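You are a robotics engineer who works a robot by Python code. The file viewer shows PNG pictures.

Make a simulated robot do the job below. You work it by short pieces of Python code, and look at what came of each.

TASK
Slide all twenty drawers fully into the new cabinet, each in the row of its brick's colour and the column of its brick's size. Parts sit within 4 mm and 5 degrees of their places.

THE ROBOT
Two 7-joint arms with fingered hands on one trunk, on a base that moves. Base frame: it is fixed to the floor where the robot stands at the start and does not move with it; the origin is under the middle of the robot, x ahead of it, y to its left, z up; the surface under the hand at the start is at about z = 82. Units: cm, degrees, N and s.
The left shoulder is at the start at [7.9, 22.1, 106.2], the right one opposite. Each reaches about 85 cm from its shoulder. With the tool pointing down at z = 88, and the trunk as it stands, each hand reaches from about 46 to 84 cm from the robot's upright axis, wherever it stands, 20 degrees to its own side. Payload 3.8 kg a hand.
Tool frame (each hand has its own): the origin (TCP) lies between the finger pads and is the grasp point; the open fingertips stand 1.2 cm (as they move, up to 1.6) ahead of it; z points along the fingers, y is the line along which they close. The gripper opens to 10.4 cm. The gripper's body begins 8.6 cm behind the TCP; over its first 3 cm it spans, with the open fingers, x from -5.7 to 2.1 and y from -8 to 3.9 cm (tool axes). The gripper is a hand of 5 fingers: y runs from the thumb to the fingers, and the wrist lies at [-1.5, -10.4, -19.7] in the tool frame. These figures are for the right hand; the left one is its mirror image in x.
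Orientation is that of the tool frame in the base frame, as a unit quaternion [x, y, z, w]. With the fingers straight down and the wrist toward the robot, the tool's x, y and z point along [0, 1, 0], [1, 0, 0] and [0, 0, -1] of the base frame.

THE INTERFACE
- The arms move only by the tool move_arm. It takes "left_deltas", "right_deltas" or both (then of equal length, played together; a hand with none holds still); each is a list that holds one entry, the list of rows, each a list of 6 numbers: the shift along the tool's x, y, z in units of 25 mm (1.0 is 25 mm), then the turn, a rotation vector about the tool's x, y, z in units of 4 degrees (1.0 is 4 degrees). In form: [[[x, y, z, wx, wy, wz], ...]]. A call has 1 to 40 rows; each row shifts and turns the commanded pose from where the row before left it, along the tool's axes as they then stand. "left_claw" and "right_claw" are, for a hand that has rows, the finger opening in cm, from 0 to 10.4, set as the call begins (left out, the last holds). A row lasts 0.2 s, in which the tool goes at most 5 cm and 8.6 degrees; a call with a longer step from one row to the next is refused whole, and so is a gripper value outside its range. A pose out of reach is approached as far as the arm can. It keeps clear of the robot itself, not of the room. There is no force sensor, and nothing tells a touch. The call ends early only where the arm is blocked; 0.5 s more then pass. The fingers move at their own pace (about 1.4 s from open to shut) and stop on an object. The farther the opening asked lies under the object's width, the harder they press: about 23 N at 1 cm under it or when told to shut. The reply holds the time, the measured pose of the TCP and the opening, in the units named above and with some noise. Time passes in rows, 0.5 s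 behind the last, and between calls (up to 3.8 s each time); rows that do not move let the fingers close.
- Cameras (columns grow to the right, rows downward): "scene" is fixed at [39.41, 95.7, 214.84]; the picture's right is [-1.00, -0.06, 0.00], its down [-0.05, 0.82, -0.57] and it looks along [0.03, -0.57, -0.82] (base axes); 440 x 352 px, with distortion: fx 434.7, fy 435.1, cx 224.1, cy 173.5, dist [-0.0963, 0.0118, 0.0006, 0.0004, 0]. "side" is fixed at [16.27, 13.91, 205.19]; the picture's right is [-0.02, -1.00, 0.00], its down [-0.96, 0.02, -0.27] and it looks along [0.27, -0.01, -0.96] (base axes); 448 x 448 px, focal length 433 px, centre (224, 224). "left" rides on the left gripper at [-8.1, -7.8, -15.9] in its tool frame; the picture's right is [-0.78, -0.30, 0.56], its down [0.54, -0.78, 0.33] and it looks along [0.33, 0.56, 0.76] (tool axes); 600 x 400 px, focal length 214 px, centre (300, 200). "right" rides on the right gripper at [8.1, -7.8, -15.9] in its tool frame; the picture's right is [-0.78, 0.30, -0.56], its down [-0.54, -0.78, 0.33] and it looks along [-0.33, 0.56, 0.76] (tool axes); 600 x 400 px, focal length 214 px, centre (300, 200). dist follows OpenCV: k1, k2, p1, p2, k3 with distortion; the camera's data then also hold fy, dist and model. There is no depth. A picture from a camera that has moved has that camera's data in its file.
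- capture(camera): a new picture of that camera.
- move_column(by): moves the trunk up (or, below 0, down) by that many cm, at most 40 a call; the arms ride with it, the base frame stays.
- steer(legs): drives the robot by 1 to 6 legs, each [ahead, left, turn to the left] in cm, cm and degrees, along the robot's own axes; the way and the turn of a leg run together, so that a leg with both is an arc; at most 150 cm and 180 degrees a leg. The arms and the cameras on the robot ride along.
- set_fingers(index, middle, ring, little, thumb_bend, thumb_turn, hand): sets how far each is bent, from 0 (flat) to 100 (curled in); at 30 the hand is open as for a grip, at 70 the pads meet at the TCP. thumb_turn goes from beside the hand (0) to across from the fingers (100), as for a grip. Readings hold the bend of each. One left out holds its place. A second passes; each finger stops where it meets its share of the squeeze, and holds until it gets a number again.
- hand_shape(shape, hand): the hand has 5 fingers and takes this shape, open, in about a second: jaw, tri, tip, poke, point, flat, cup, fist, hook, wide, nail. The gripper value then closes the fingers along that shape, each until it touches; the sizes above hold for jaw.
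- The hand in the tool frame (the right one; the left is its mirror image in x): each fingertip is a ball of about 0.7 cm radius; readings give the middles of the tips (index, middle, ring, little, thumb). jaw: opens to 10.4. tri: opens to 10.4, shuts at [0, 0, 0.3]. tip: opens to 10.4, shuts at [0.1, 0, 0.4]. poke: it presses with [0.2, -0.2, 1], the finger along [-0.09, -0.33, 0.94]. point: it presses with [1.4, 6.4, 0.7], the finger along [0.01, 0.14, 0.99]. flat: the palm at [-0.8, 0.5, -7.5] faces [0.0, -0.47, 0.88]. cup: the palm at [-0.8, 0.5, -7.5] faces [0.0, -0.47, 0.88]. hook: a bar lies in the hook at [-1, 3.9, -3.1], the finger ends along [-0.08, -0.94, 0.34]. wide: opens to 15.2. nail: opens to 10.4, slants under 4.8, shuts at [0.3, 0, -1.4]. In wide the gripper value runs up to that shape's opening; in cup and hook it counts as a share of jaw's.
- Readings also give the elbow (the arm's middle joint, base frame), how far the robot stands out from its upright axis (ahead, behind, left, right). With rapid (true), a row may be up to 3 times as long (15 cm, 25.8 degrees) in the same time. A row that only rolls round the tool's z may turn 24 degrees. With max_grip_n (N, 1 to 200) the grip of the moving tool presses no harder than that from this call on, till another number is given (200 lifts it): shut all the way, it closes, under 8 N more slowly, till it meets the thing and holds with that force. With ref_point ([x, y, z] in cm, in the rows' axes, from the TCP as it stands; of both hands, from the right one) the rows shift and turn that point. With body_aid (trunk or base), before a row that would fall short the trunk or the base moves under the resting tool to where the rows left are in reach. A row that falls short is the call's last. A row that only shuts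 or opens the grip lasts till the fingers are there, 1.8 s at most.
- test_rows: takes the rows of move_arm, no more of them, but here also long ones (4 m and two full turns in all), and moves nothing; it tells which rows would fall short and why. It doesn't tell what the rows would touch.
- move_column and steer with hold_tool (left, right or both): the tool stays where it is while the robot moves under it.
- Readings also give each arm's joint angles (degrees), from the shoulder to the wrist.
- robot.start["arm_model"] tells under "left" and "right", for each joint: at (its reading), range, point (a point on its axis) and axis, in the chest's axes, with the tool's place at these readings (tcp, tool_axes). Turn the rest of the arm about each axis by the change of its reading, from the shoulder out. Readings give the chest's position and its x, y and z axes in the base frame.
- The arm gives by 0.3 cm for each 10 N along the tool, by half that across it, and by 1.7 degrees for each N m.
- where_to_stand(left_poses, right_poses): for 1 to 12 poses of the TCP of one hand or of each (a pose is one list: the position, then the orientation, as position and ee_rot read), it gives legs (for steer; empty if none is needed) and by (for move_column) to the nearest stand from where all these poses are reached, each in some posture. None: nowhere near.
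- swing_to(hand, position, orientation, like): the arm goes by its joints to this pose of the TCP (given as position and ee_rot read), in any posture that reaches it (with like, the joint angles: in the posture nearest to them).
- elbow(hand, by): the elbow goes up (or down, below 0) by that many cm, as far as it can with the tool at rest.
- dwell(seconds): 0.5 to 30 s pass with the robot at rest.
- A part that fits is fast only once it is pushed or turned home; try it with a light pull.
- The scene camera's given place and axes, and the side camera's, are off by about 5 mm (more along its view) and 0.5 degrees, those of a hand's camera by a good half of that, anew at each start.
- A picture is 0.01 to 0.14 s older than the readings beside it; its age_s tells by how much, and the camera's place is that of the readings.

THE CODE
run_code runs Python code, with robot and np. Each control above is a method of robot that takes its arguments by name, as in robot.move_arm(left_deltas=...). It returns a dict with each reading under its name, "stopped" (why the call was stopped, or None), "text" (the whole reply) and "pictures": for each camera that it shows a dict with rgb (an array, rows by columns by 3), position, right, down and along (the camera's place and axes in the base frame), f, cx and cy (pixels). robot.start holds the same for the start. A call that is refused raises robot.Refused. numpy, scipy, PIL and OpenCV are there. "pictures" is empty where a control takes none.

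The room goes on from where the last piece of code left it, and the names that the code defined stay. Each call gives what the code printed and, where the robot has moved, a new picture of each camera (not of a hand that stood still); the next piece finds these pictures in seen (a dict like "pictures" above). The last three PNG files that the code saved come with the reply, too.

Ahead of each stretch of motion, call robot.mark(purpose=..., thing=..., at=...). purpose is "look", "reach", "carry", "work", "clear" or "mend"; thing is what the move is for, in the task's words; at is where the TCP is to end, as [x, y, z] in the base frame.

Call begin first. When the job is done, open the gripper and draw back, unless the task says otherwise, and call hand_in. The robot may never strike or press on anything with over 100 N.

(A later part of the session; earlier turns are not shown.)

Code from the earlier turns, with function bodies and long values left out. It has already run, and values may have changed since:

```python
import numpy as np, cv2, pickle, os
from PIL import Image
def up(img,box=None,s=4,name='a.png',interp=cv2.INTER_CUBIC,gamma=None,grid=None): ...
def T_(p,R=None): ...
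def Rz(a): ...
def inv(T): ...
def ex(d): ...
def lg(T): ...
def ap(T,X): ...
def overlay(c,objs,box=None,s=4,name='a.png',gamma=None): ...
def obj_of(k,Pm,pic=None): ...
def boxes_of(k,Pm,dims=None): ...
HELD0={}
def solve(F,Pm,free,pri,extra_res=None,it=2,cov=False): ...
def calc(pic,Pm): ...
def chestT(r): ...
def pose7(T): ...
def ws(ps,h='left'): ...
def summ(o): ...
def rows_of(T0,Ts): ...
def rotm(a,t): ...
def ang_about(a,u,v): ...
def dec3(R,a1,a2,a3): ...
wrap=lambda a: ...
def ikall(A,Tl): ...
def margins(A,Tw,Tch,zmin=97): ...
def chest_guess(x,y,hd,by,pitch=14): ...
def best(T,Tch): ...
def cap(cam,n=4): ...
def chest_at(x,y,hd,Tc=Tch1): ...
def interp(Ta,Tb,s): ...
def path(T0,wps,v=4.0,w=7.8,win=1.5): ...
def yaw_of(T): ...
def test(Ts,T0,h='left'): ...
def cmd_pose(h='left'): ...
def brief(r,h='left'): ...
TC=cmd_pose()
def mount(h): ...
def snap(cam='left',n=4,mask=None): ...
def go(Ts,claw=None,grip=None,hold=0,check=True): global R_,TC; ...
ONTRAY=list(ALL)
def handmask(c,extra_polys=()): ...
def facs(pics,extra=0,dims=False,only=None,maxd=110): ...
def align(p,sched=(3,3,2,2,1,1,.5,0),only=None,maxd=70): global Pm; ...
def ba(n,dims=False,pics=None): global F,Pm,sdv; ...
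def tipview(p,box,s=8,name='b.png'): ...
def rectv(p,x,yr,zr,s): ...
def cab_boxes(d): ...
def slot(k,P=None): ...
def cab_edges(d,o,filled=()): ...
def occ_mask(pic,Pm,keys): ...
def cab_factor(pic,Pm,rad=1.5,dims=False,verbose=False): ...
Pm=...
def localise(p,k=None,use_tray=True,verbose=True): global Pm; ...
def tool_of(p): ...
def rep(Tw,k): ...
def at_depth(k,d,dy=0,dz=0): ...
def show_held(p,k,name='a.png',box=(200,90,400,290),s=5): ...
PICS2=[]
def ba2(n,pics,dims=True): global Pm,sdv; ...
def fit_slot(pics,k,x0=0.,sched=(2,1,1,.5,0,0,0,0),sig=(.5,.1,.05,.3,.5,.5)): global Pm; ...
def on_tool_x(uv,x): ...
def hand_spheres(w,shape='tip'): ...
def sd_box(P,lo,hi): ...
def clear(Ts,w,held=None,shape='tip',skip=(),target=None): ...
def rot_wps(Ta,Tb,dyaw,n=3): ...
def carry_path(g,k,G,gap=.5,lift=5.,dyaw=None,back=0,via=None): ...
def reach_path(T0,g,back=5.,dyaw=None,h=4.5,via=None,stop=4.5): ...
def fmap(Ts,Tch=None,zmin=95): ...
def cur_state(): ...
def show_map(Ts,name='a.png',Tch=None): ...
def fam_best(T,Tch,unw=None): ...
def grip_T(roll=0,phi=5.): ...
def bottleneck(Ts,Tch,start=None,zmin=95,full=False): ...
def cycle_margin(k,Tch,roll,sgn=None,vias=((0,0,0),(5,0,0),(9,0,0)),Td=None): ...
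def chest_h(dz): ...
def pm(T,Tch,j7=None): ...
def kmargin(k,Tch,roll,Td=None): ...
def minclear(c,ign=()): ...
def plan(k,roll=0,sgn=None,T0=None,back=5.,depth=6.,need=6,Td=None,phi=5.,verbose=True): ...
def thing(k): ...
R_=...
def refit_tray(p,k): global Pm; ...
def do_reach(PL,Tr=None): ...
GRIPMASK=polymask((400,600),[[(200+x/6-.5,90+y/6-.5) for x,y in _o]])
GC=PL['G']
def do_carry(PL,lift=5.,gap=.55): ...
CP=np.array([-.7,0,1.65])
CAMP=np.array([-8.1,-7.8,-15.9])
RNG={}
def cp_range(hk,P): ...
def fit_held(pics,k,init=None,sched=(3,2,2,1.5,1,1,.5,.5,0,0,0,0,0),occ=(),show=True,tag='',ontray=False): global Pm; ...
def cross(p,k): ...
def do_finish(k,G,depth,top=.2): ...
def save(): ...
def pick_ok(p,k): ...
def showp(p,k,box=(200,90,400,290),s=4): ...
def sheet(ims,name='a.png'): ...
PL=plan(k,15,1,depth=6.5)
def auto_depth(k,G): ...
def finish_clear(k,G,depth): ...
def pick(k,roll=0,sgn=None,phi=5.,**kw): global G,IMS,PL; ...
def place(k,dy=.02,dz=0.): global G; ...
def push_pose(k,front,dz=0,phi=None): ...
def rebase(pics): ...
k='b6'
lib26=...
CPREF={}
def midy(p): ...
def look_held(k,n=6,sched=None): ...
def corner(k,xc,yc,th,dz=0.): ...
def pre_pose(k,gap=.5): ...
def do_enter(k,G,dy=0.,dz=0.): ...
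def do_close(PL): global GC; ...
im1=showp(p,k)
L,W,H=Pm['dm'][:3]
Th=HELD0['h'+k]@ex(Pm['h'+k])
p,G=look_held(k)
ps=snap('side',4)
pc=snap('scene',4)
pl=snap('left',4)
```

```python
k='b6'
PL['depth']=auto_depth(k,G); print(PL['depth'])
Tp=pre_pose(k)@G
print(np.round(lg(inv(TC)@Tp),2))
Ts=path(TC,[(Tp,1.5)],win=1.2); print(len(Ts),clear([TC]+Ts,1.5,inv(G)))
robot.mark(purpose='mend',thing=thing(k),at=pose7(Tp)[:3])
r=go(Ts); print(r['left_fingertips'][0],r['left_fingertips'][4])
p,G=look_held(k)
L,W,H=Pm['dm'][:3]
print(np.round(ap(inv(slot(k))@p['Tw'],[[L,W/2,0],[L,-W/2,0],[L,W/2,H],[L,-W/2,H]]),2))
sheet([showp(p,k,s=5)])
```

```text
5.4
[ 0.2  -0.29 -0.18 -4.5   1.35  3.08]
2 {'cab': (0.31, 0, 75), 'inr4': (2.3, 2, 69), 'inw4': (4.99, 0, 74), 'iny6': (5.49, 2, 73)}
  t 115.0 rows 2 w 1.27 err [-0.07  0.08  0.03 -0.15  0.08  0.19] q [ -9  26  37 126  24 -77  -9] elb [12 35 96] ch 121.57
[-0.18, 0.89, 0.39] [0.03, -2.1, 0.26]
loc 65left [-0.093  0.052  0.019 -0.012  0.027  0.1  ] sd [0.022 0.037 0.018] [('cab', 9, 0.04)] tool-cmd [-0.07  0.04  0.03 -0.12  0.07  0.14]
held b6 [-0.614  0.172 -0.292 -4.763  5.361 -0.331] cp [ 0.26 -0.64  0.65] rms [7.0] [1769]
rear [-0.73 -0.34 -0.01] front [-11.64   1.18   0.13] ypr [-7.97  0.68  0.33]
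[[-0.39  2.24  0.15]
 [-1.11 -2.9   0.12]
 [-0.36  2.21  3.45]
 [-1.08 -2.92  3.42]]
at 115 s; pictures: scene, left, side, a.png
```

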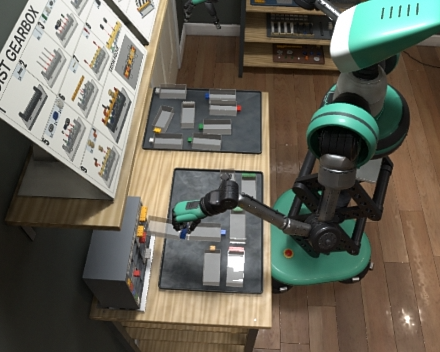

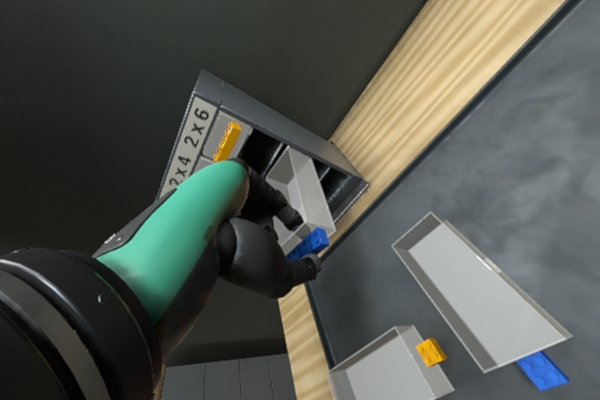

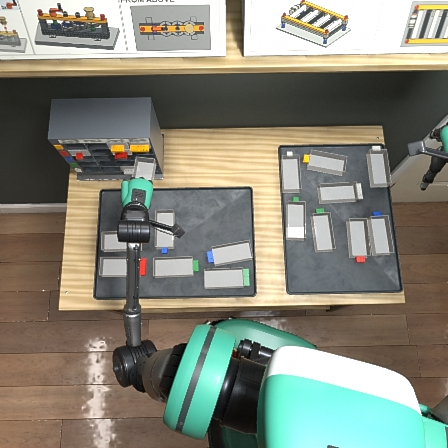

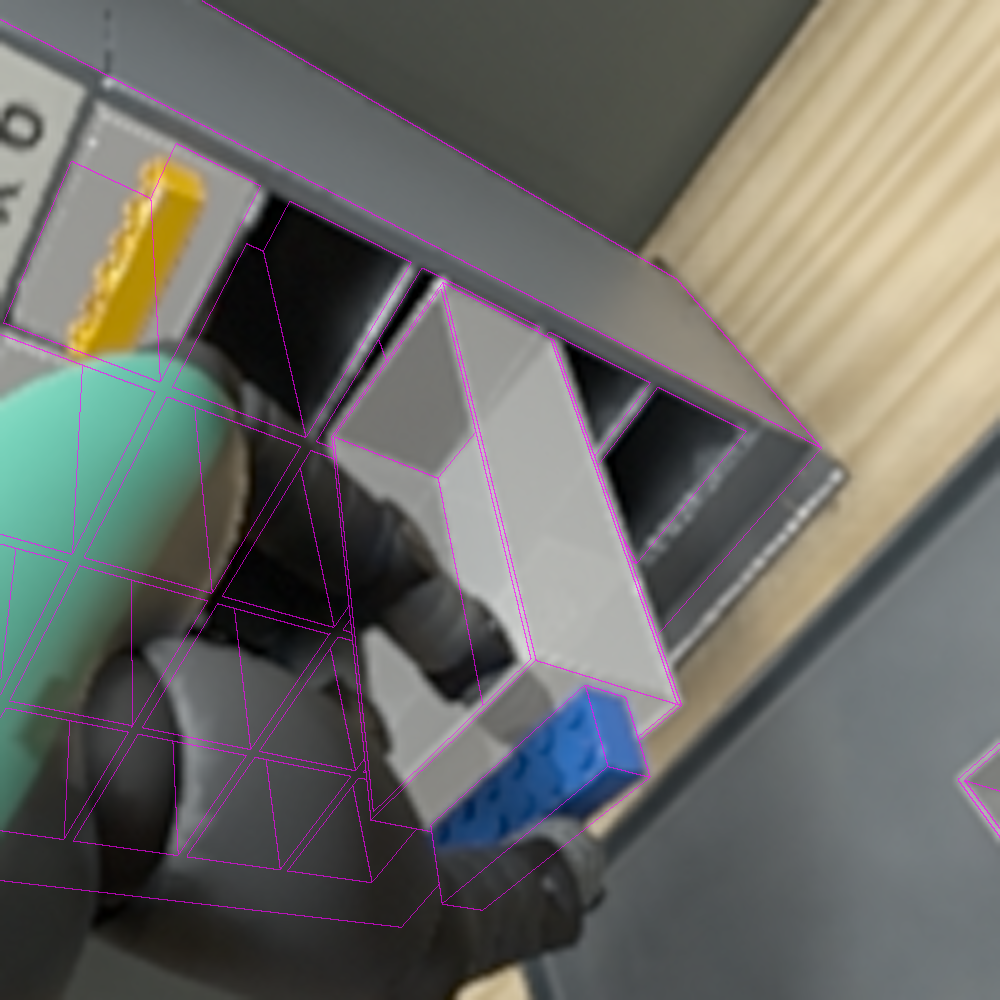

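```python
robot.mark(purpose='carry',thing=thing(k),at=pose7(at_depth(k,PL['depth'])@G)[:3])
p4,G,ok=do_enter(k,G,0,.04)
print(np.round(ap(inv(slot(k))@p4['Tw'],[[L,W/2,0],[L,-W/2,0],[L,W/2,H],[L,-W/2,H]]),2))
sheet([showp(p4,k,s=5)])
```

```text
t 116.3 rows 4 w 1.3 err [-0.17  0.08  0.08 -0.11  0.09 -0.07] q [ -6  27  35 123  20 -77  -6] elb [13 34 96] ch 121.57
  [-0.18, 0.89, 0.39] [0.04, -2.13, 0.26]
loc 66left [-0.118 -0.025 -0.043 -0.013  0.022 -0.012] sd [0.02  0.032 0.016] [('cab', 10, 0.06)] tool-cmd [-0.15  0.13  0.08 -0.09  0.08 -0.02]
held b6 [-0.611  0.163 -0.267 -4.911  6.006 -1.536] cp [ 0.27 -0.61  0.62] rms [7.9] [1568]
rear [ 0.94 -0.06 -0.12] front [-10.01   1.1    0.01] ypr [-6.02  0.67 -0.12]
ENTERED [[1.21, 2.52, 1.66], [0.67, -2.64, 1.68]]
[[ 1.19  2.52  0.01]
 [ 0.65 -2.64  0.03]
 [ 1.23  2.52  3.31]
 [ 0.69 -2.64  3.32]]
at 116 s; pictures: scene, left, side, a.png
```

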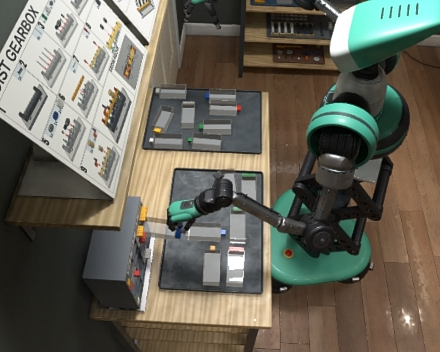

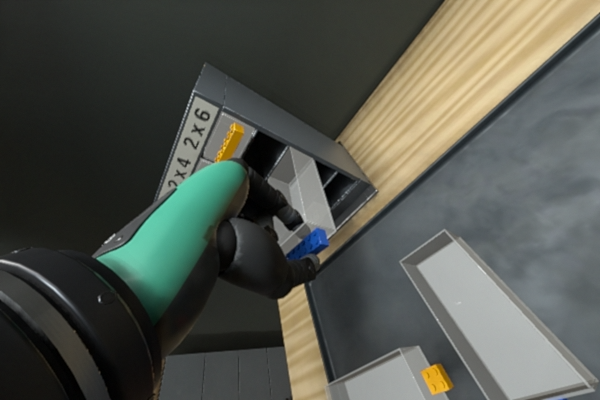

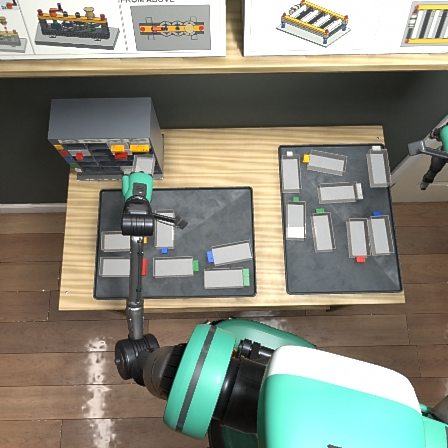

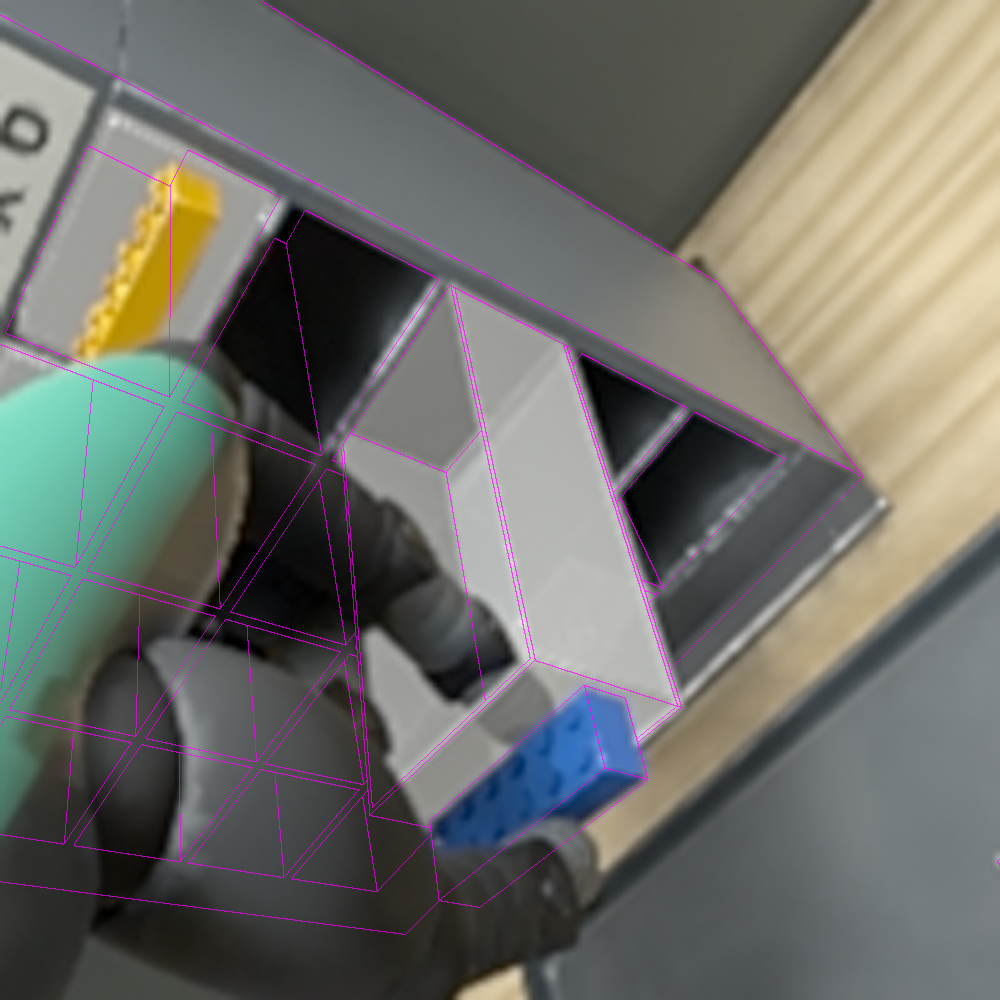

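```python
src='''
def do_finish(k,G,depth,top=.15):
    r=go(path(TC,[(at_depth(k,2.9,0,-.05)@G,1.5),(at_depth(k,depth,0,-.05)@G,2.)],win=1.),check=False)
    e=lg(inv(TC)@toolT(r,'left'))
    if e[1]<-.3: raise RuntimeError('resistance while sliding in')
    f0=depth-Pm['dm'][0]-.9; robot.mark(purpose='clear',thing=thing(k),at=pose7(push_pose(k,f0))[:3])
    r=go([TC]+path(TC,[(T_([0,0,2.9])@TC,2.5),(push_pose(k,f0,2.4),3),(push_pose(k,f0,-.0),2.5)],win=1.2),claw=OPEN)
    p=snap('left',3); p['mask']=handmask(p['c']); localise(p,use_tray=False,verbose=False); Tw=fit_slot([p],k,depth-Pm['dm'][0],sig=(.5,.1,.15,.5,2,1))
    robot.mark(purpose='work',thing=thing(k),at=pose7(push_pose(k,top))[:3])
    r=go(path(TC,[(push_pose(k,-.7),2.2),(push_pose(k,top),.9)],win=1.2),check=False); INS.append(k)
    p=snap('left',4); p['mask']=handmask(p['c']); localise(p,use_tray=False,verbose=False); PICS2.append(p)
    print('tip',r['left_fingertips'][0],'front by finger',np.round(ap(inv(slot(k))@tool_of(p),p['tips'][0])+[RT_+1.6,0,0],2))
    Tw=fit_slot([p],k,0); p['Tw']=slot(k) if Tw is None else Tw; return p
def carry_path(g,k,G,gap=.5,lift=5.,dyaw=None,back=0,via=None):
    pi=pre_pose(k,gap)@G; a=T_([0,0,lift])@g; b=T_([-2.2-back,0,max(0,89.6-pi[2,3])])@pi
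    if dyaw is None: dyaw=wrap(yaw_of(b)-yaw_of(a))
    else: dyaw+=wrap(yaw_of(b)-yaw_of(a)-dyaw)
    mids=rot_wps(a,b,dyaw,4)
    if via is not None:
        for m,s in zip(mids,(.75,1,.75)): m[:3,3]+=np.array(via)*s
    return path(g,[(a,3.)]+mids+[b,(T_([-1,0,0])@pi,2.5),(pi,1.5)])
'''
open('lib27.py','w').write(src)
import inspect
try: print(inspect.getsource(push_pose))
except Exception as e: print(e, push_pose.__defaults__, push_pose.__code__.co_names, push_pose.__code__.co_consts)
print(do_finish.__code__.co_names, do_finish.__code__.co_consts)
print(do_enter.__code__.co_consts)
print(finish_clear(k,G,PL['depth']))
```

```text
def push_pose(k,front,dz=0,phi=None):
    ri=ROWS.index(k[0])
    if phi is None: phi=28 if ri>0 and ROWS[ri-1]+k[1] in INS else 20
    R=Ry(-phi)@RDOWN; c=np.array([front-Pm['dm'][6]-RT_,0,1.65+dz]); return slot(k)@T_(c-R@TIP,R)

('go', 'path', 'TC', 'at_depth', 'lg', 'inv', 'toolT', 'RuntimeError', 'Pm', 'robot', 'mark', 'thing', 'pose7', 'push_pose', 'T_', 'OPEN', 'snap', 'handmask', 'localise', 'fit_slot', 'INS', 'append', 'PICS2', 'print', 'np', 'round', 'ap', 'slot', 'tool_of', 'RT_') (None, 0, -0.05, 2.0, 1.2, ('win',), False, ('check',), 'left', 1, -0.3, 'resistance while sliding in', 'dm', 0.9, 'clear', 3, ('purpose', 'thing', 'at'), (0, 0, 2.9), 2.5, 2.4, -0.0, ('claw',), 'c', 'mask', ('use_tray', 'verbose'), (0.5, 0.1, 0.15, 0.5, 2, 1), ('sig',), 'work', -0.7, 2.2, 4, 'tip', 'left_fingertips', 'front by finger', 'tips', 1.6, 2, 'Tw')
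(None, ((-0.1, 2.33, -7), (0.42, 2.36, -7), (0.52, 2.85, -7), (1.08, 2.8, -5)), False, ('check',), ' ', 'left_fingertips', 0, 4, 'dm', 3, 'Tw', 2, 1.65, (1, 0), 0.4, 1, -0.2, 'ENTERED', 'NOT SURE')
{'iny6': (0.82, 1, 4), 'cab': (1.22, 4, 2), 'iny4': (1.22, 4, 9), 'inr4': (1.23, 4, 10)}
at 116 s; pictures: none, as the robot has not moved
```

```python
exec(src)
p5=do_finish(k,G,PL['depth'],.15); save(); sheet([showp(p5,k,s=5)])
```

```text
t 117.5 rows 4 w 1.3 err [-0.07 -0.05  0.09  0.14 -0.26  0.12] q [  4  29  26 115  11 -78   1] elb [18 33 96] ch 121.57
  t 120.8 rows 7 w 2.84 err [ 0.09  0.11  0.01 -0.04  0.26  0.15] q [ -9  16  43 123  32 -66  -8] elb [10 30 94] ch 121.57
in slot b6 [-6.05 -0.02 -0.07  0.01 -1.97  0.14] sd [0.1  0.03 0.08] [600]
  t 122.3 rows 5 w 2.84 err [-0.11  0.02  0.09 -0.12  0.18  0.13] q [  2  22  37 111  29 -64  -6] elb [16 31 95] ch 121.67
tip [-0.06, 1.75, 0.39] front by finger [-0.23 -0.16  1.53]
in slot b6 [-0.1   0.05  0.01 -0.06  0.32 -0.13] sd [0.07 0.03 0.05] [217]
at 122 s; pictures: scene, left, side, a.png
```

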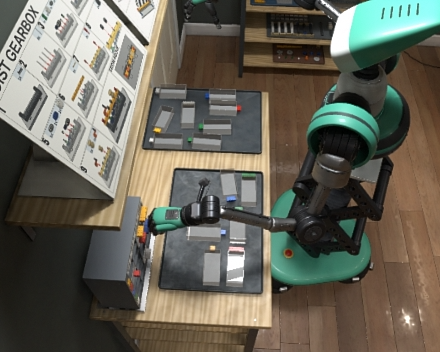

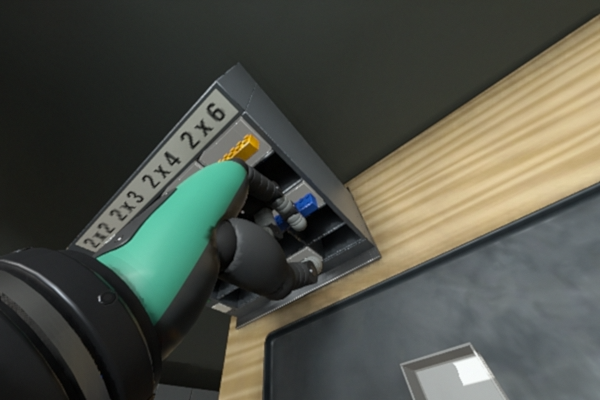

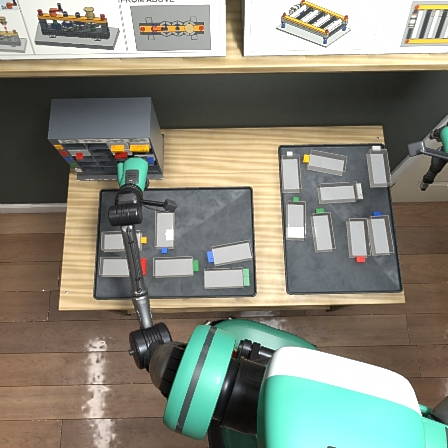

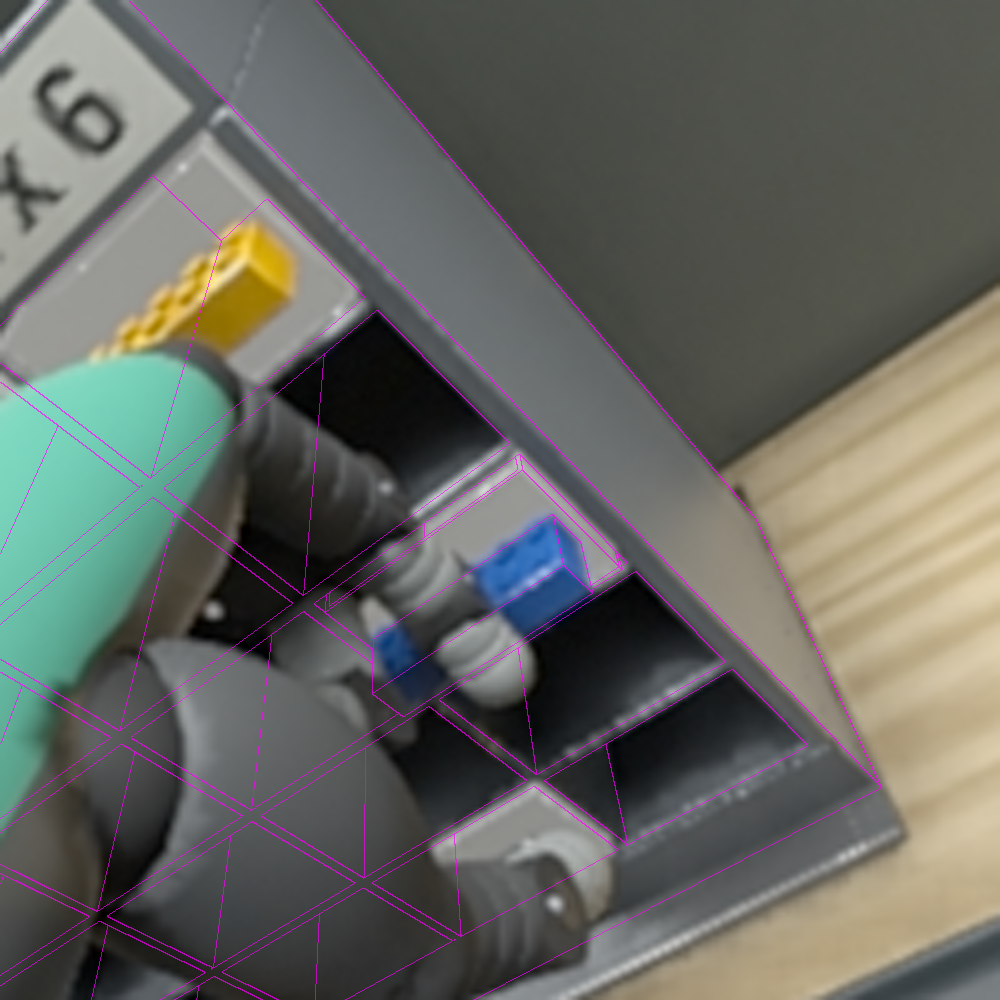

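```python
src='''
def survey(keys=None,upd=(),show=True):
    """check the tray drawers with the fixed cameras; only those in upd are updated"""
    global Pm
    ps=[snap('side',4),snap('scene',4)]; P0=dict(Pm); out={}
    for k in keys or ONTRAY:
        old=Pm[k].copy()
        for e in(1.5,1,1,.5,0,0,0):
            F=facs(ps,e,False,[k]); Pm=solve(F,Pm,[k],{k:(old,np.array([.5,.5,4.]))})
        out[k]=Pm[k]-old
        if k not in upd: Pm[k]=old
    print({k:np.round(v,2).tolist() for k,v in out.items()})
    if show: Image.fromarray(overlay(calc(ps[0],Pm),[(obj_of(j,Pm),boxes_of(j,Pm)) for j in ONTRAY],(80,125,420,315),4,None)).save('a.png')
    return ps,out
'''
open('lib28.py','w').write(src); exec(src)
Pm['g3']=np.array([51.2,-15.0,-178.5])
ps,out=survey(['g3'],['g3'],False); ps,out=survey(None,['g3']); print(Pm['g3'])
```

```text
{'g3': [0.37, -0.25, 2.1]}
{'b4': [0.01, 0.01, -0.1], 'g4': [0.0, 0.04, -0.05], 'b2': [0.01, -0.0, 0.27], 'y2': [0.02, -0.02, 0.42], 'r6': [-0.09, 0.01, -0.45], 'w2': [0.01, 0.0, 0.15], 'y3': [0.03, -0.04, -0.14], 'g2': [0.01, -0.02, -0.2], 'g3': [0.58, -0.12, -0.09], 'b3': [0.02, -0.05, -0.18], 'w3': [0.02, -0.02, -0.01], 'w6': [0.03, -0.02, 0.01], 'r3': [0.02, 0.03, 0.03], 'g6': [0.01, -0.0, -0.04]}
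[  52.144  -15.362 -176.49 ]
at 122 s; pictures: a.png
```

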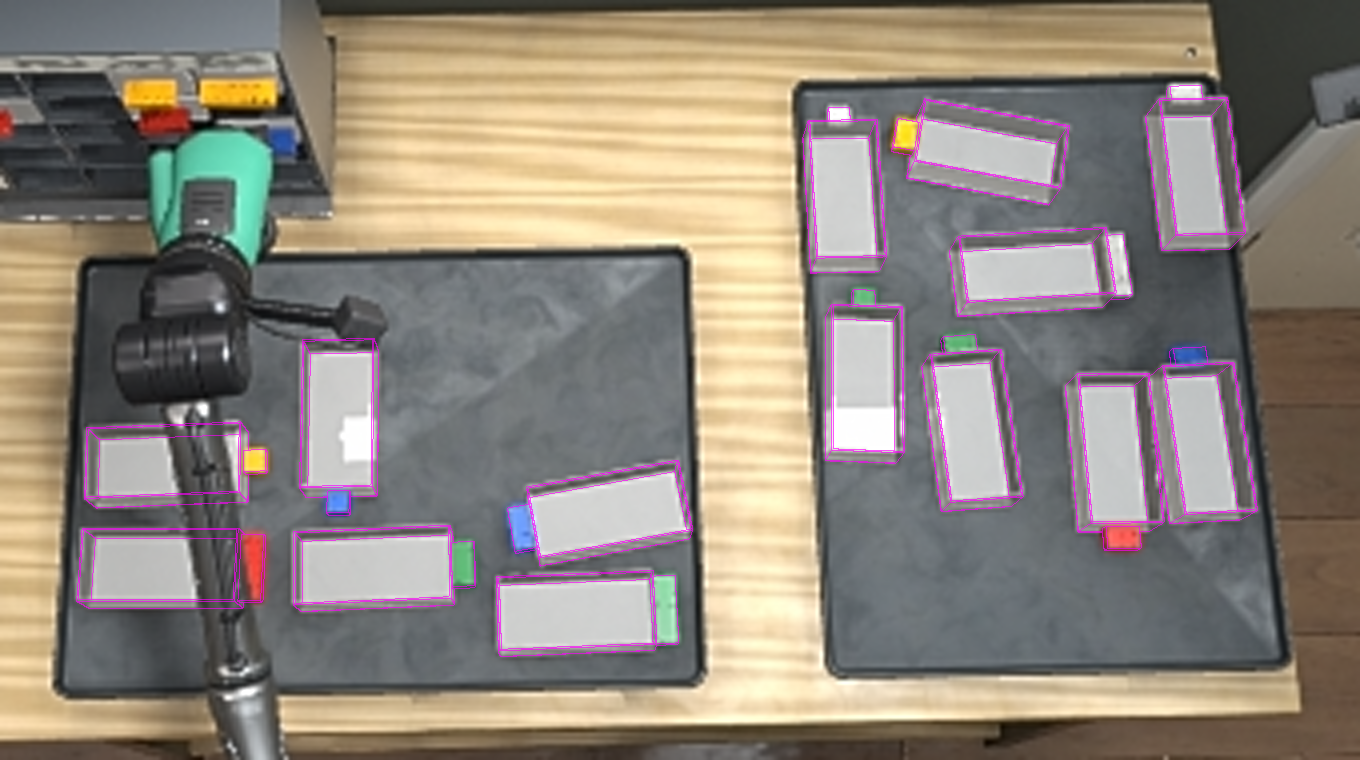

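```python
ps,out=survey(['g3'],['g3'],False); ps,out=survey(['g3'],['g3'],False); print(Pm['g3']); save()
k='r3'
G0=grip_T(0); d=auto_depth(k,G0); print(d,finish_clear(k,G0,d))
PL=plan(k,0,None,depth=d)
if PL:
    print(np.round([np.r_[T[:3,3],yaw_of(T)] for T in PL['Tr']],1))
    print(np.round([np.r_[T[:3,3],yaw_of(T)] for T in carry_path(PL['g'],k,PL['G'],dyaw=PL['dc'],via=PL['via'])],1))
```

```text
{'g3': [0.04, -0.03, -0.02]}
{'g3': [0.0, -0.01, -0.01]}
[  52.189  -15.401 -176.524]
6.5 {'cab': (1.17, 0, 4), 'iny4': (2.8, 0, 4), 'inr2': (2.9, 4, 10), 'inr4': (3.33, 4, 0)}
r3 roll 0 reach (0, 0, 0) 21 8 {'g3': (3.34, 14, 0), 'inb6': (4.15, 0, 0), 'g2': (4.26, 12, 0), 'iny6': (4.69, 0, 4)} 
   carry (6, 0, 4) 24 14 {'inr4': (0.89, 16, 74), 'iny6': (1.12, 15, 75), 'iny4': (1.41, 16, 75), 'cab': (1.67, 15, 74)} 
   at grip {'b3': (2.97, 1, 2), 'g3': (3.13, 1, 11), 'g2': (11.23, 1, 11), 'w6': (13.93, 1, 3)}
[[ 60.5  34.7  94.7   0.3]
 [ 57.4  34.   95.2   0.3]
 [ 55.7  31.   95.    0.2]
 [ 54.6  27.3  94.7   0.2]
 [ 53.5  23.5  94.3   0.2]
 [ 52.3  19.7  93.9   0.1]
 [ 51.2  16.   93.5   0.1]
 [ 50.1  12.2  93.1   0.1]
 [ 49.    8.4  92.7   0. ]
 [ 47.8   4.6  92.3   0. ]
 [ 46.7   0.9  91.9  -0. ]
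 [ 45.6  -2.9  91.5  -0. ]
 [ 44.5  -6.7  91.1  -0.1]
 [ 43.3 -10.4  90.7  -0.1]
 [ 42.2 -14.2  90.3  -0.1]
 [ 41.1 -18.   89.9  -0.2]
 [ 40.  -21.8  89.5  -0.2]
 [ 39.  -25.   88.9  -0.2]
 [ 38.8 -25.9  87.1  -0.2]
 [ 38.8 -25.9  85.1  -0.2]
 [ 38.8 -25.9  84.4  -0.2]]
[[ 38.8 -25.9  85.4  -0.2]
 [ 38.8 -25.8  88.   -0.2]
 [ 39.6 -24.   89.9  -0.4]
 [ 41.  -20.5  91.   -0.7]
 [ 42.5 -17.1  92.   -1. ]
 [ 43.9 -13.6  93.1  -1.3]
 [ 45.4 -10.2  94.1  -1.6]
 [ 46.6  -6.6  95.   -2. ]
 [ 47.6  -2.9  95.7  -2.3]
 [ 48.6   0.8  96.4  -2.6]
 [ 49.5   4.5  97.1  -2.9]
 [ 50.5   8.2  97.8  -3.3]
 [ 51.2  12.   98.4  -3.6]
 [ 51.6  15.9  98.7  -4. ]
 [ 52.   19.7  99.   -4.3]
 [ 52.3  23.6  99.3  -4.6]
 [ 52.6  27.5  99.6  -5. ]
 [ 52.6  31.3  99.6  -5.3]
 [ 52.3  35.2  99.5  -5.7]
 [ 52.1  39.1  99.4  -6. ]
 [ 51.8  43.   99.3  -6.4]
 [ 51.9  46.3  99.2  -6.7]
 [ 53.2  47.1  99.1  -6.7]
 [ 53.7  47.1  99.1  -6.7]]
at 122 s; pictures: scene, side
```

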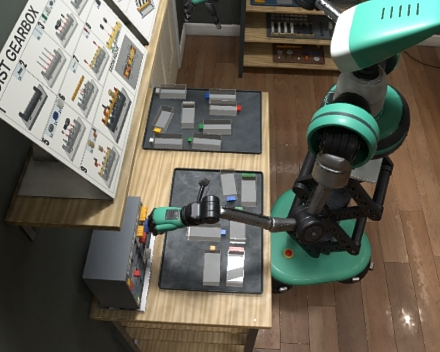

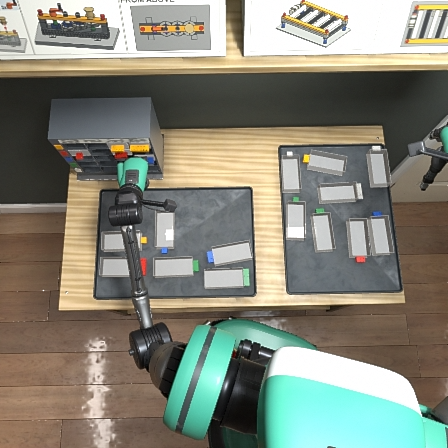

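```python
VIAS=[(0,0,0),(0,0,4),(3,0,0),(3,0,4),(6,0,0),(9,0,0),(12,0,0),(6,0,4),(9,0,4),(3,-6,0),(6,-6,2),(6,6,0),(-4,0,0),(-8,0,0)]
for via in [(0,0,4),(3,0,4),(6,-6,2)]:
    Tc_=carry_path(PL['g'],k,PL['G'],dyaw=PL['dc'],via=via); print(via,clear(Tc_[2:-3],1.5,inv(PL['G']),skip=[k]),round(bottleneck(([PL['g']]+Tc_+[at_depth(k,6)@PL['G']])[::-1],chestT(R_))),test(PL['Tr']+Tc_+[at_depth(k,6.5)@PL['G']],TC)[:40])
```

```text
(0, 0, 4) {'inr4': (2.31, 18, 72), 'iny4': (2.59, 18, 73), 'g3': (3.0, 0, 38), 'iny6': (3.18, 17, 71)} -3 left hand would fall short: row 29, 30, 
(3, 0, 4) {'inr4': (1.7, 17, 74), 'iny4': (2.04, 17, 75), 'iny6': (2.17, 16, 75), 'inb6': (2.9, 16, 74)} 6 every row is in reach
(6, -6, 2) {'inr4': (1.14, 16, 75), 'inb6': (1.31, 15, 74), 'cab': (1.81, 14, 74), 'iny4': (2.03, 17, 75)} 16 every row is in reach
at 122 s; pictures: scene, side
```

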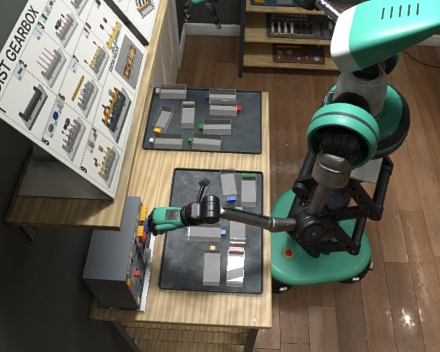

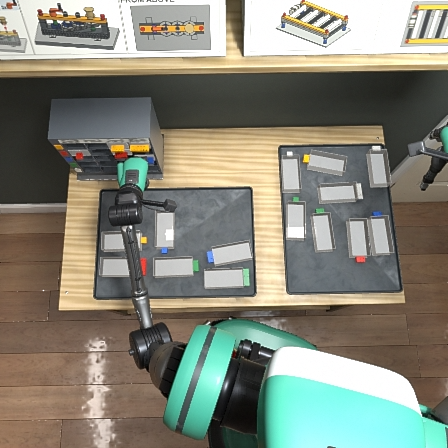

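```python
PL['via']=(3,0,4)
def run_pick():
    global G,IMS
    k=PL['k']; p1=do_reach(PL); IMS=[showp(p1,k)]; sheet(IMS)
    if not pick_ok(p1,k): print('CHECK THE PICK POSE'); return False
    p2=do_close(PL); p3,G=do_carry(PL); corners(p3,k); IMS=[showp(p2,k),showp(p3,k)]; sheet(IMS); return True
def corners(p,k):
    L,W,H=Pm['dm'][:3]; print('corners',np.round(ap(inv(slot(k))@p['Tw'],[[L,W/2,0],[L,-W/2,0],[L,W/2,H],[L,-W/2,H]]),2).tolist())
run_pick()
```

```text
t 127.0 rows 21 w 2.93 err [ 0.04 -0.04  0.16 -0.03  0.01 -0.07] q [ 42  -6 -69  83 -10 -99  83] elb [26  8 99] ch 121.7
loc 77left [-0.088 -0.068  0.039  0.075  0.054 -0.054] sd [0.012 0.021 0.027] [] tool-cmd [-0.04  0.02  0.19 -0.04 -0.04  0.  ]
refit [ 0.08  0.07 -0.5 ] index [ 1.56 -0.06  1.71] thumb [-2.86 -0.14  1.34]
CHECK THE PICK POSE
at 127 s; pictures: scene, left, side, a.png
```

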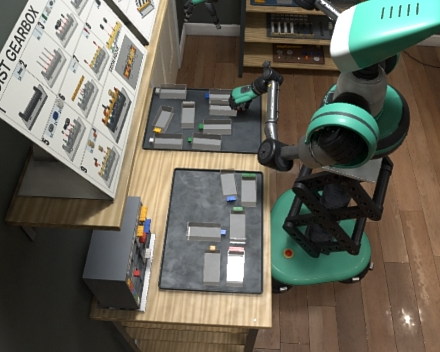

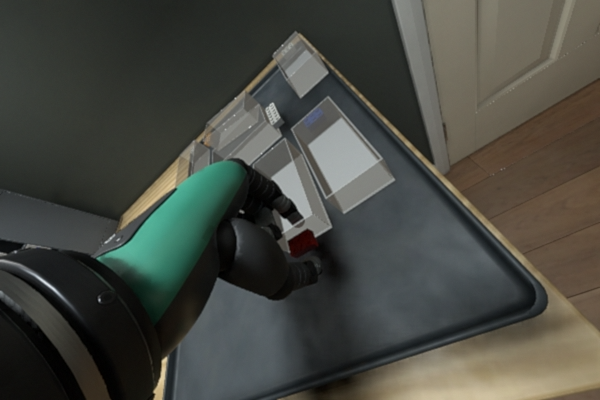

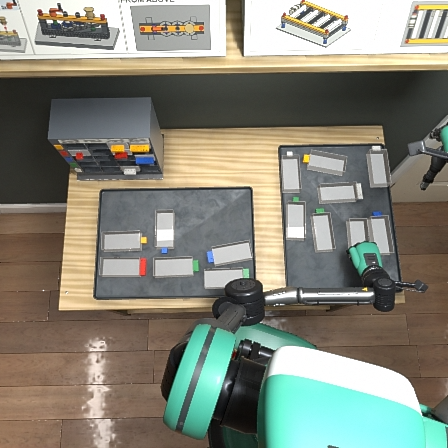

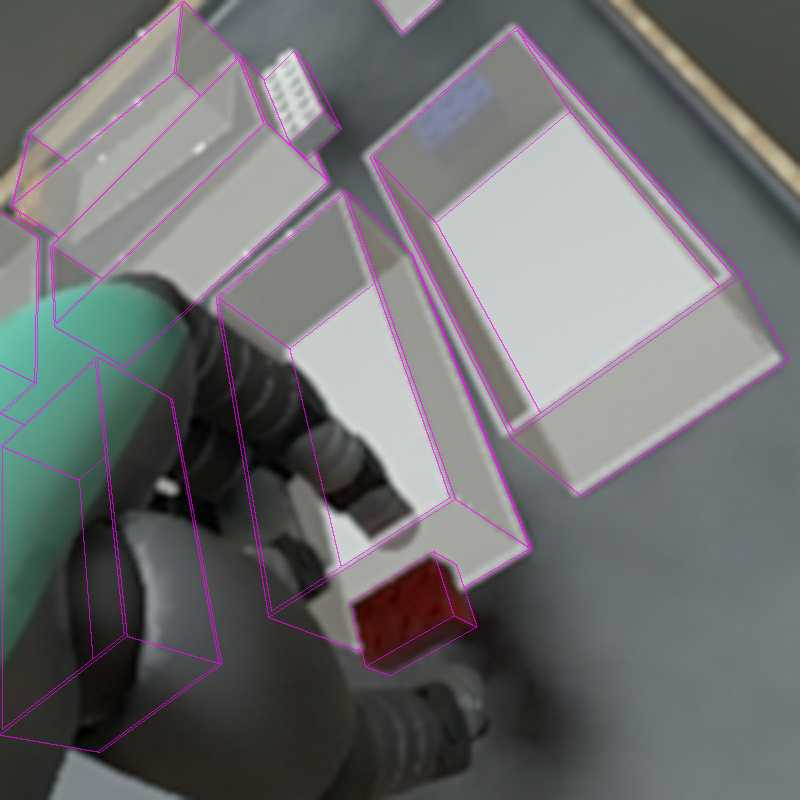

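```python
def pick_ok(p,k):
    tp=ap(inv(obj_of(k,Pm))@tool_of(p),p['tips'][[0,4]])
    return abs(tp[1,1])<(.35 if k[1]=='2' else .5) and 1.28<tp[1,2]<1.78 and tp[1,0]<-2.35 and tp[0,0]>.85
def run_rest():
    global G,IMS
    k=PL['k']; p2=do_close(PL); p3,G=do_carry(PL); corners(p3,k); IMS=[showp(p2,k),showp(p3,k)]; sheet(IMS); return True
print(R_['left_fingertips'])
run_rest()
```

```text
[[0.04, 2.17, 0.34], [0.85, -0.44, -4.75], [2.41, -0.62, -5.55], [3.67, -0.91, -6.24], [0.0, -2.27, 0.32]]
  t 128.5 rows 1 w 1.33 err [ 0.05 -0.03  0.16  0.06  0.09  0.01] q [ 42  -6 -69  83 -10 -99  83] elb [26  8 99] ch 121.75
  [-0.09, 1.12, 0.32] [-0.03, -1.75, 0.32]
held r3 [-0.07   0.167  0.189  0.402 -0.136 -1.042] cp [ 0.17 -0.21  0.2 ] rms [8.7] [1645]
carry (3, 0, 4) {'inr4': (1.73, 17, 74), 'iny4': (2.07, 17, 75), 'iny6': (2.19, 16, 75), 'inb6': (2.96, 16, 74)}
  t 134.0 rows 24 w 1.27 err [-0.22 -0.03  0.15  0.05 -0.08 -0.24] q [-30  51  59 102  68 -70  -8] elb [ 11  45 107] ch 121.8
  [-0.09, 1.12, 0.32] [-0.03, -1.75, 0.32]
loc 79left [-0.04   0.082  0.056 -0.022  0.054 -0.092] sd [0.02  0.028 0.015] [('cab', 25, 0.08)] tool-cmd [-0.13 -0.01  0.18  0.05 -0.09 -0.19]
held r3 [-0.082  0.091  0.208 -0.602  0.92  -0.448] cp [ 0.11 -0.19  0.16] rms [6.0] [1685]
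rear [-0.85 -0.27 -0.38] front [-11.79   0.92  -0.16] ypr [-6.24  1.1  -1.12]
corners [[-0.6, 2.28, -0.28], [-1.16, -2.88, -0.18], [-0.53, 2.33, 3.01], [-1.09, -2.82, 3.11]]
at 134 s; pictures: scene, left, side, a.png
```

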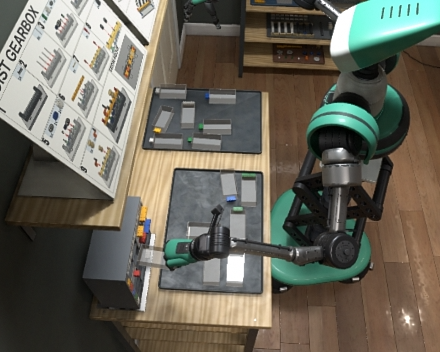

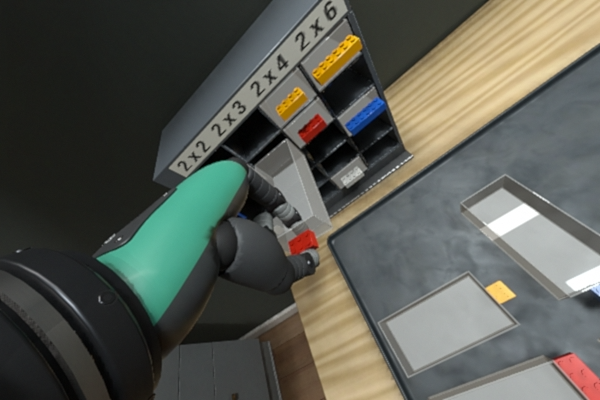

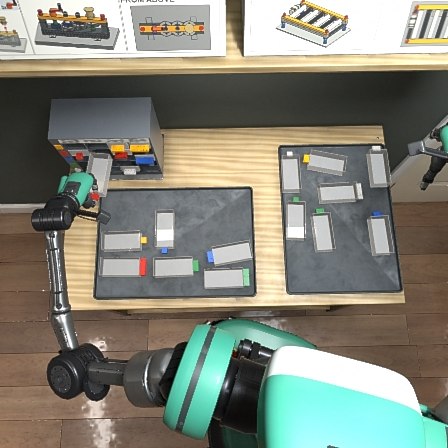

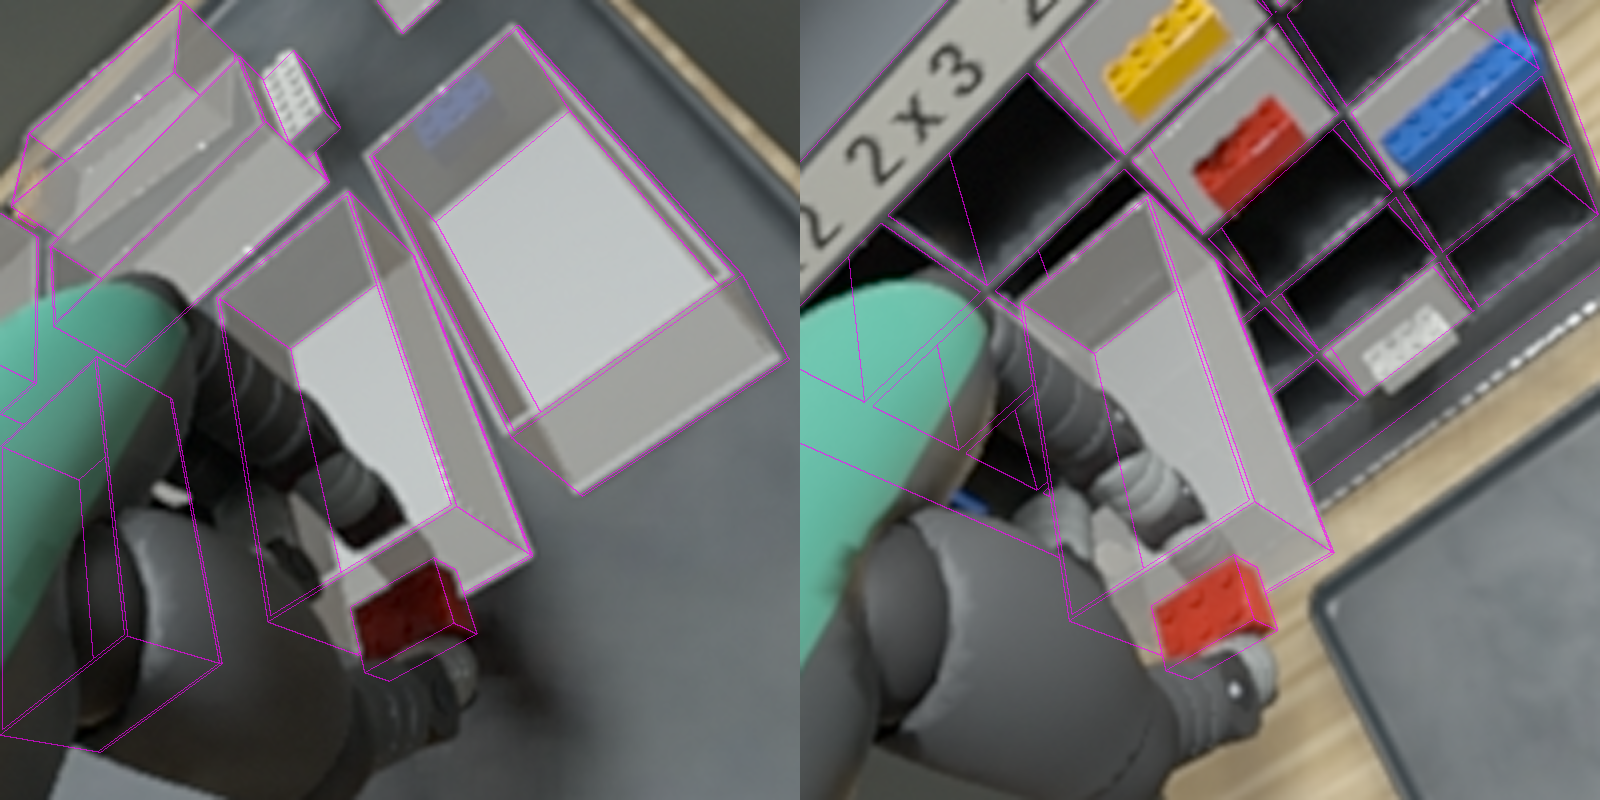

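```python
src='''
def do_enter(k,G,dy=0.,dz=0.):
    L,W,H=Pm['dm'][:3]; c=ap(inv(slot(k))@TC@inv(G),[L,W/2,H/2])-[0,2.33,(Pm['cdim'][1]-.3)/2]
    W_=[(-.1,2.33,-7),(.42,2.36,-7),(.52,2.85,-7),(1.08,2.8,-5)]
    if np.abs(c[1:]).max()>.25: W_=[(-.33,2.33,-7)]+W_
    Ts=[corner(k,x,y+dy,th,dz)@G for x,y,th in W_]
    r=go(Ts,check=False); print(' ',r['left_fingertips'][0],r['left_fingertips'][4]); p,G2=look_held(k)
    c=ap(inv(slot(k))@p['Tw'],[[L,W/2,1.65],[L,-W/2,1.65]]); e=lg(inv(TC)@tool_of(p))
    ok=c[1,0]>.4 and e[1]>-.2; print('ENTERED' if ok else 'NOT SURE',np.round(c,2).tolist()); return p,G2,ok
def do_carry(PL,lift=5.,gap=.55):
    k=PL['k']; Th=HELD0['h'+k]@ex(Pm['h'+k]); G=inv(Th@ex(np.array([0,0,-.08,0,.8,0]))); dc=PL['dc']; dc+=wrap(yaw_of(slot(k)@G)-yaw_of(TC)-dc); best=None
    for via in [PL['via']]+VIAS:
        Ts=carry_path(TC,k,G,gap,lift,dc,via=via); c=clear(Ts[2:-3],1.5,Th)
        if minclear(c)<.6: continue
        if test(Ts+[at_depth(k,PL['depth'])@G,push_pose(k,-5.5,2.4),push_pose(k,-5.5),push_pose(k,0)],TC).startswith('every'): best=Ts; break
    if best is None: raise RuntimeError('no carry path')
    robot.mark(purpose='carry',thing=thing(k),at=pose7(at_depth(k,PL['depth'])@G)[:3]); print('carry',via,c)
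    r=go(best,check=False); print(' ',r['left_fingertips'][0],r['left_fingertips'][4])
    return look_held(k)
def place(k,dy=0.,dz=0.02):
    global G
    p4,G,ok=do_enter(k,G,dy,dz); ims=[showp(p4,k)]; sheet(ims)
    if ok: p5=do_finish(k,G,PL['depth'],.15); ims.append(showp(p5,k)); save(); sheet(ims)
    return ok
'''
open('lib29.py','w').write(src); exec(src)
place(k)
```

```text
t 135.4 rows 5 w 1.27 err [-0.   -0.    0.17 -0.01 -0.14 -0.21] q [-29  53  57 100  66 -68  -7] elb [ 12  45 107] ch 121.8
  [-0.09, 1.12, 0.32] [-0.03, -1.75, 0.32]
loc 80left [ 0.039 -0.03  -0.091 -0.08  -0.011 -0.032] sd [0.018 0.027 0.014] [('cab', 24, 0.05)] tool-cmd [-0.03  0.08  0.07  0.03 -0.2  -0.2 ]
held r3 [-0.09   0.082  0.21  -0.544  1.437 -1.927] cp [ 0.12 -0.18  0.16] rms [5.8] [1502]
rear [0.92 0.01 0.05] front [-10.02   1.25   0.14] ypr [-6.49  0.5  -0.04]
ENTERED [[1.21, 2.59, 1.83], [0.63, -2.57, 1.84]]
  t 136.7 rows 5 w 1.27 err [-0.09  0.13 -0.06  0.06 -0.12  0.03] q [-22  63  44  94  61 -62   6] elb [ 16  46 110] ch 121.8
  t 139.3 rows 7 w 3.19 err [-0.1   0.02  0.13 -0.03  0.14 -0.12] q [-28  41  55 109  58 -53  -4] elb [  8  43 104] ch 121.66
in slot r3 [-4.46 -0.02  0.01 -0.24 -0.04  0.6 ] sd [0.13 0.04 0.1 ] [406]
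  t 140.8 rows 5 w 2.89 err [ 0.01 -0.06  0.01 -0.12  0.05 -0.06] q [-21  51  46  98  57 -49  -1] elb [ 13  44 106] ch 121.79
tip [-0.11, 1.83, 0.39] front by finger [-0.17 -0.11  1.63]
in slot r3 [-0.06  0.05  0.01 -0.11 -0.04 -0.07] sd [0.07 0.03 0.05] [153]
at 141 s; pictures: scene, left, side, a.png
```

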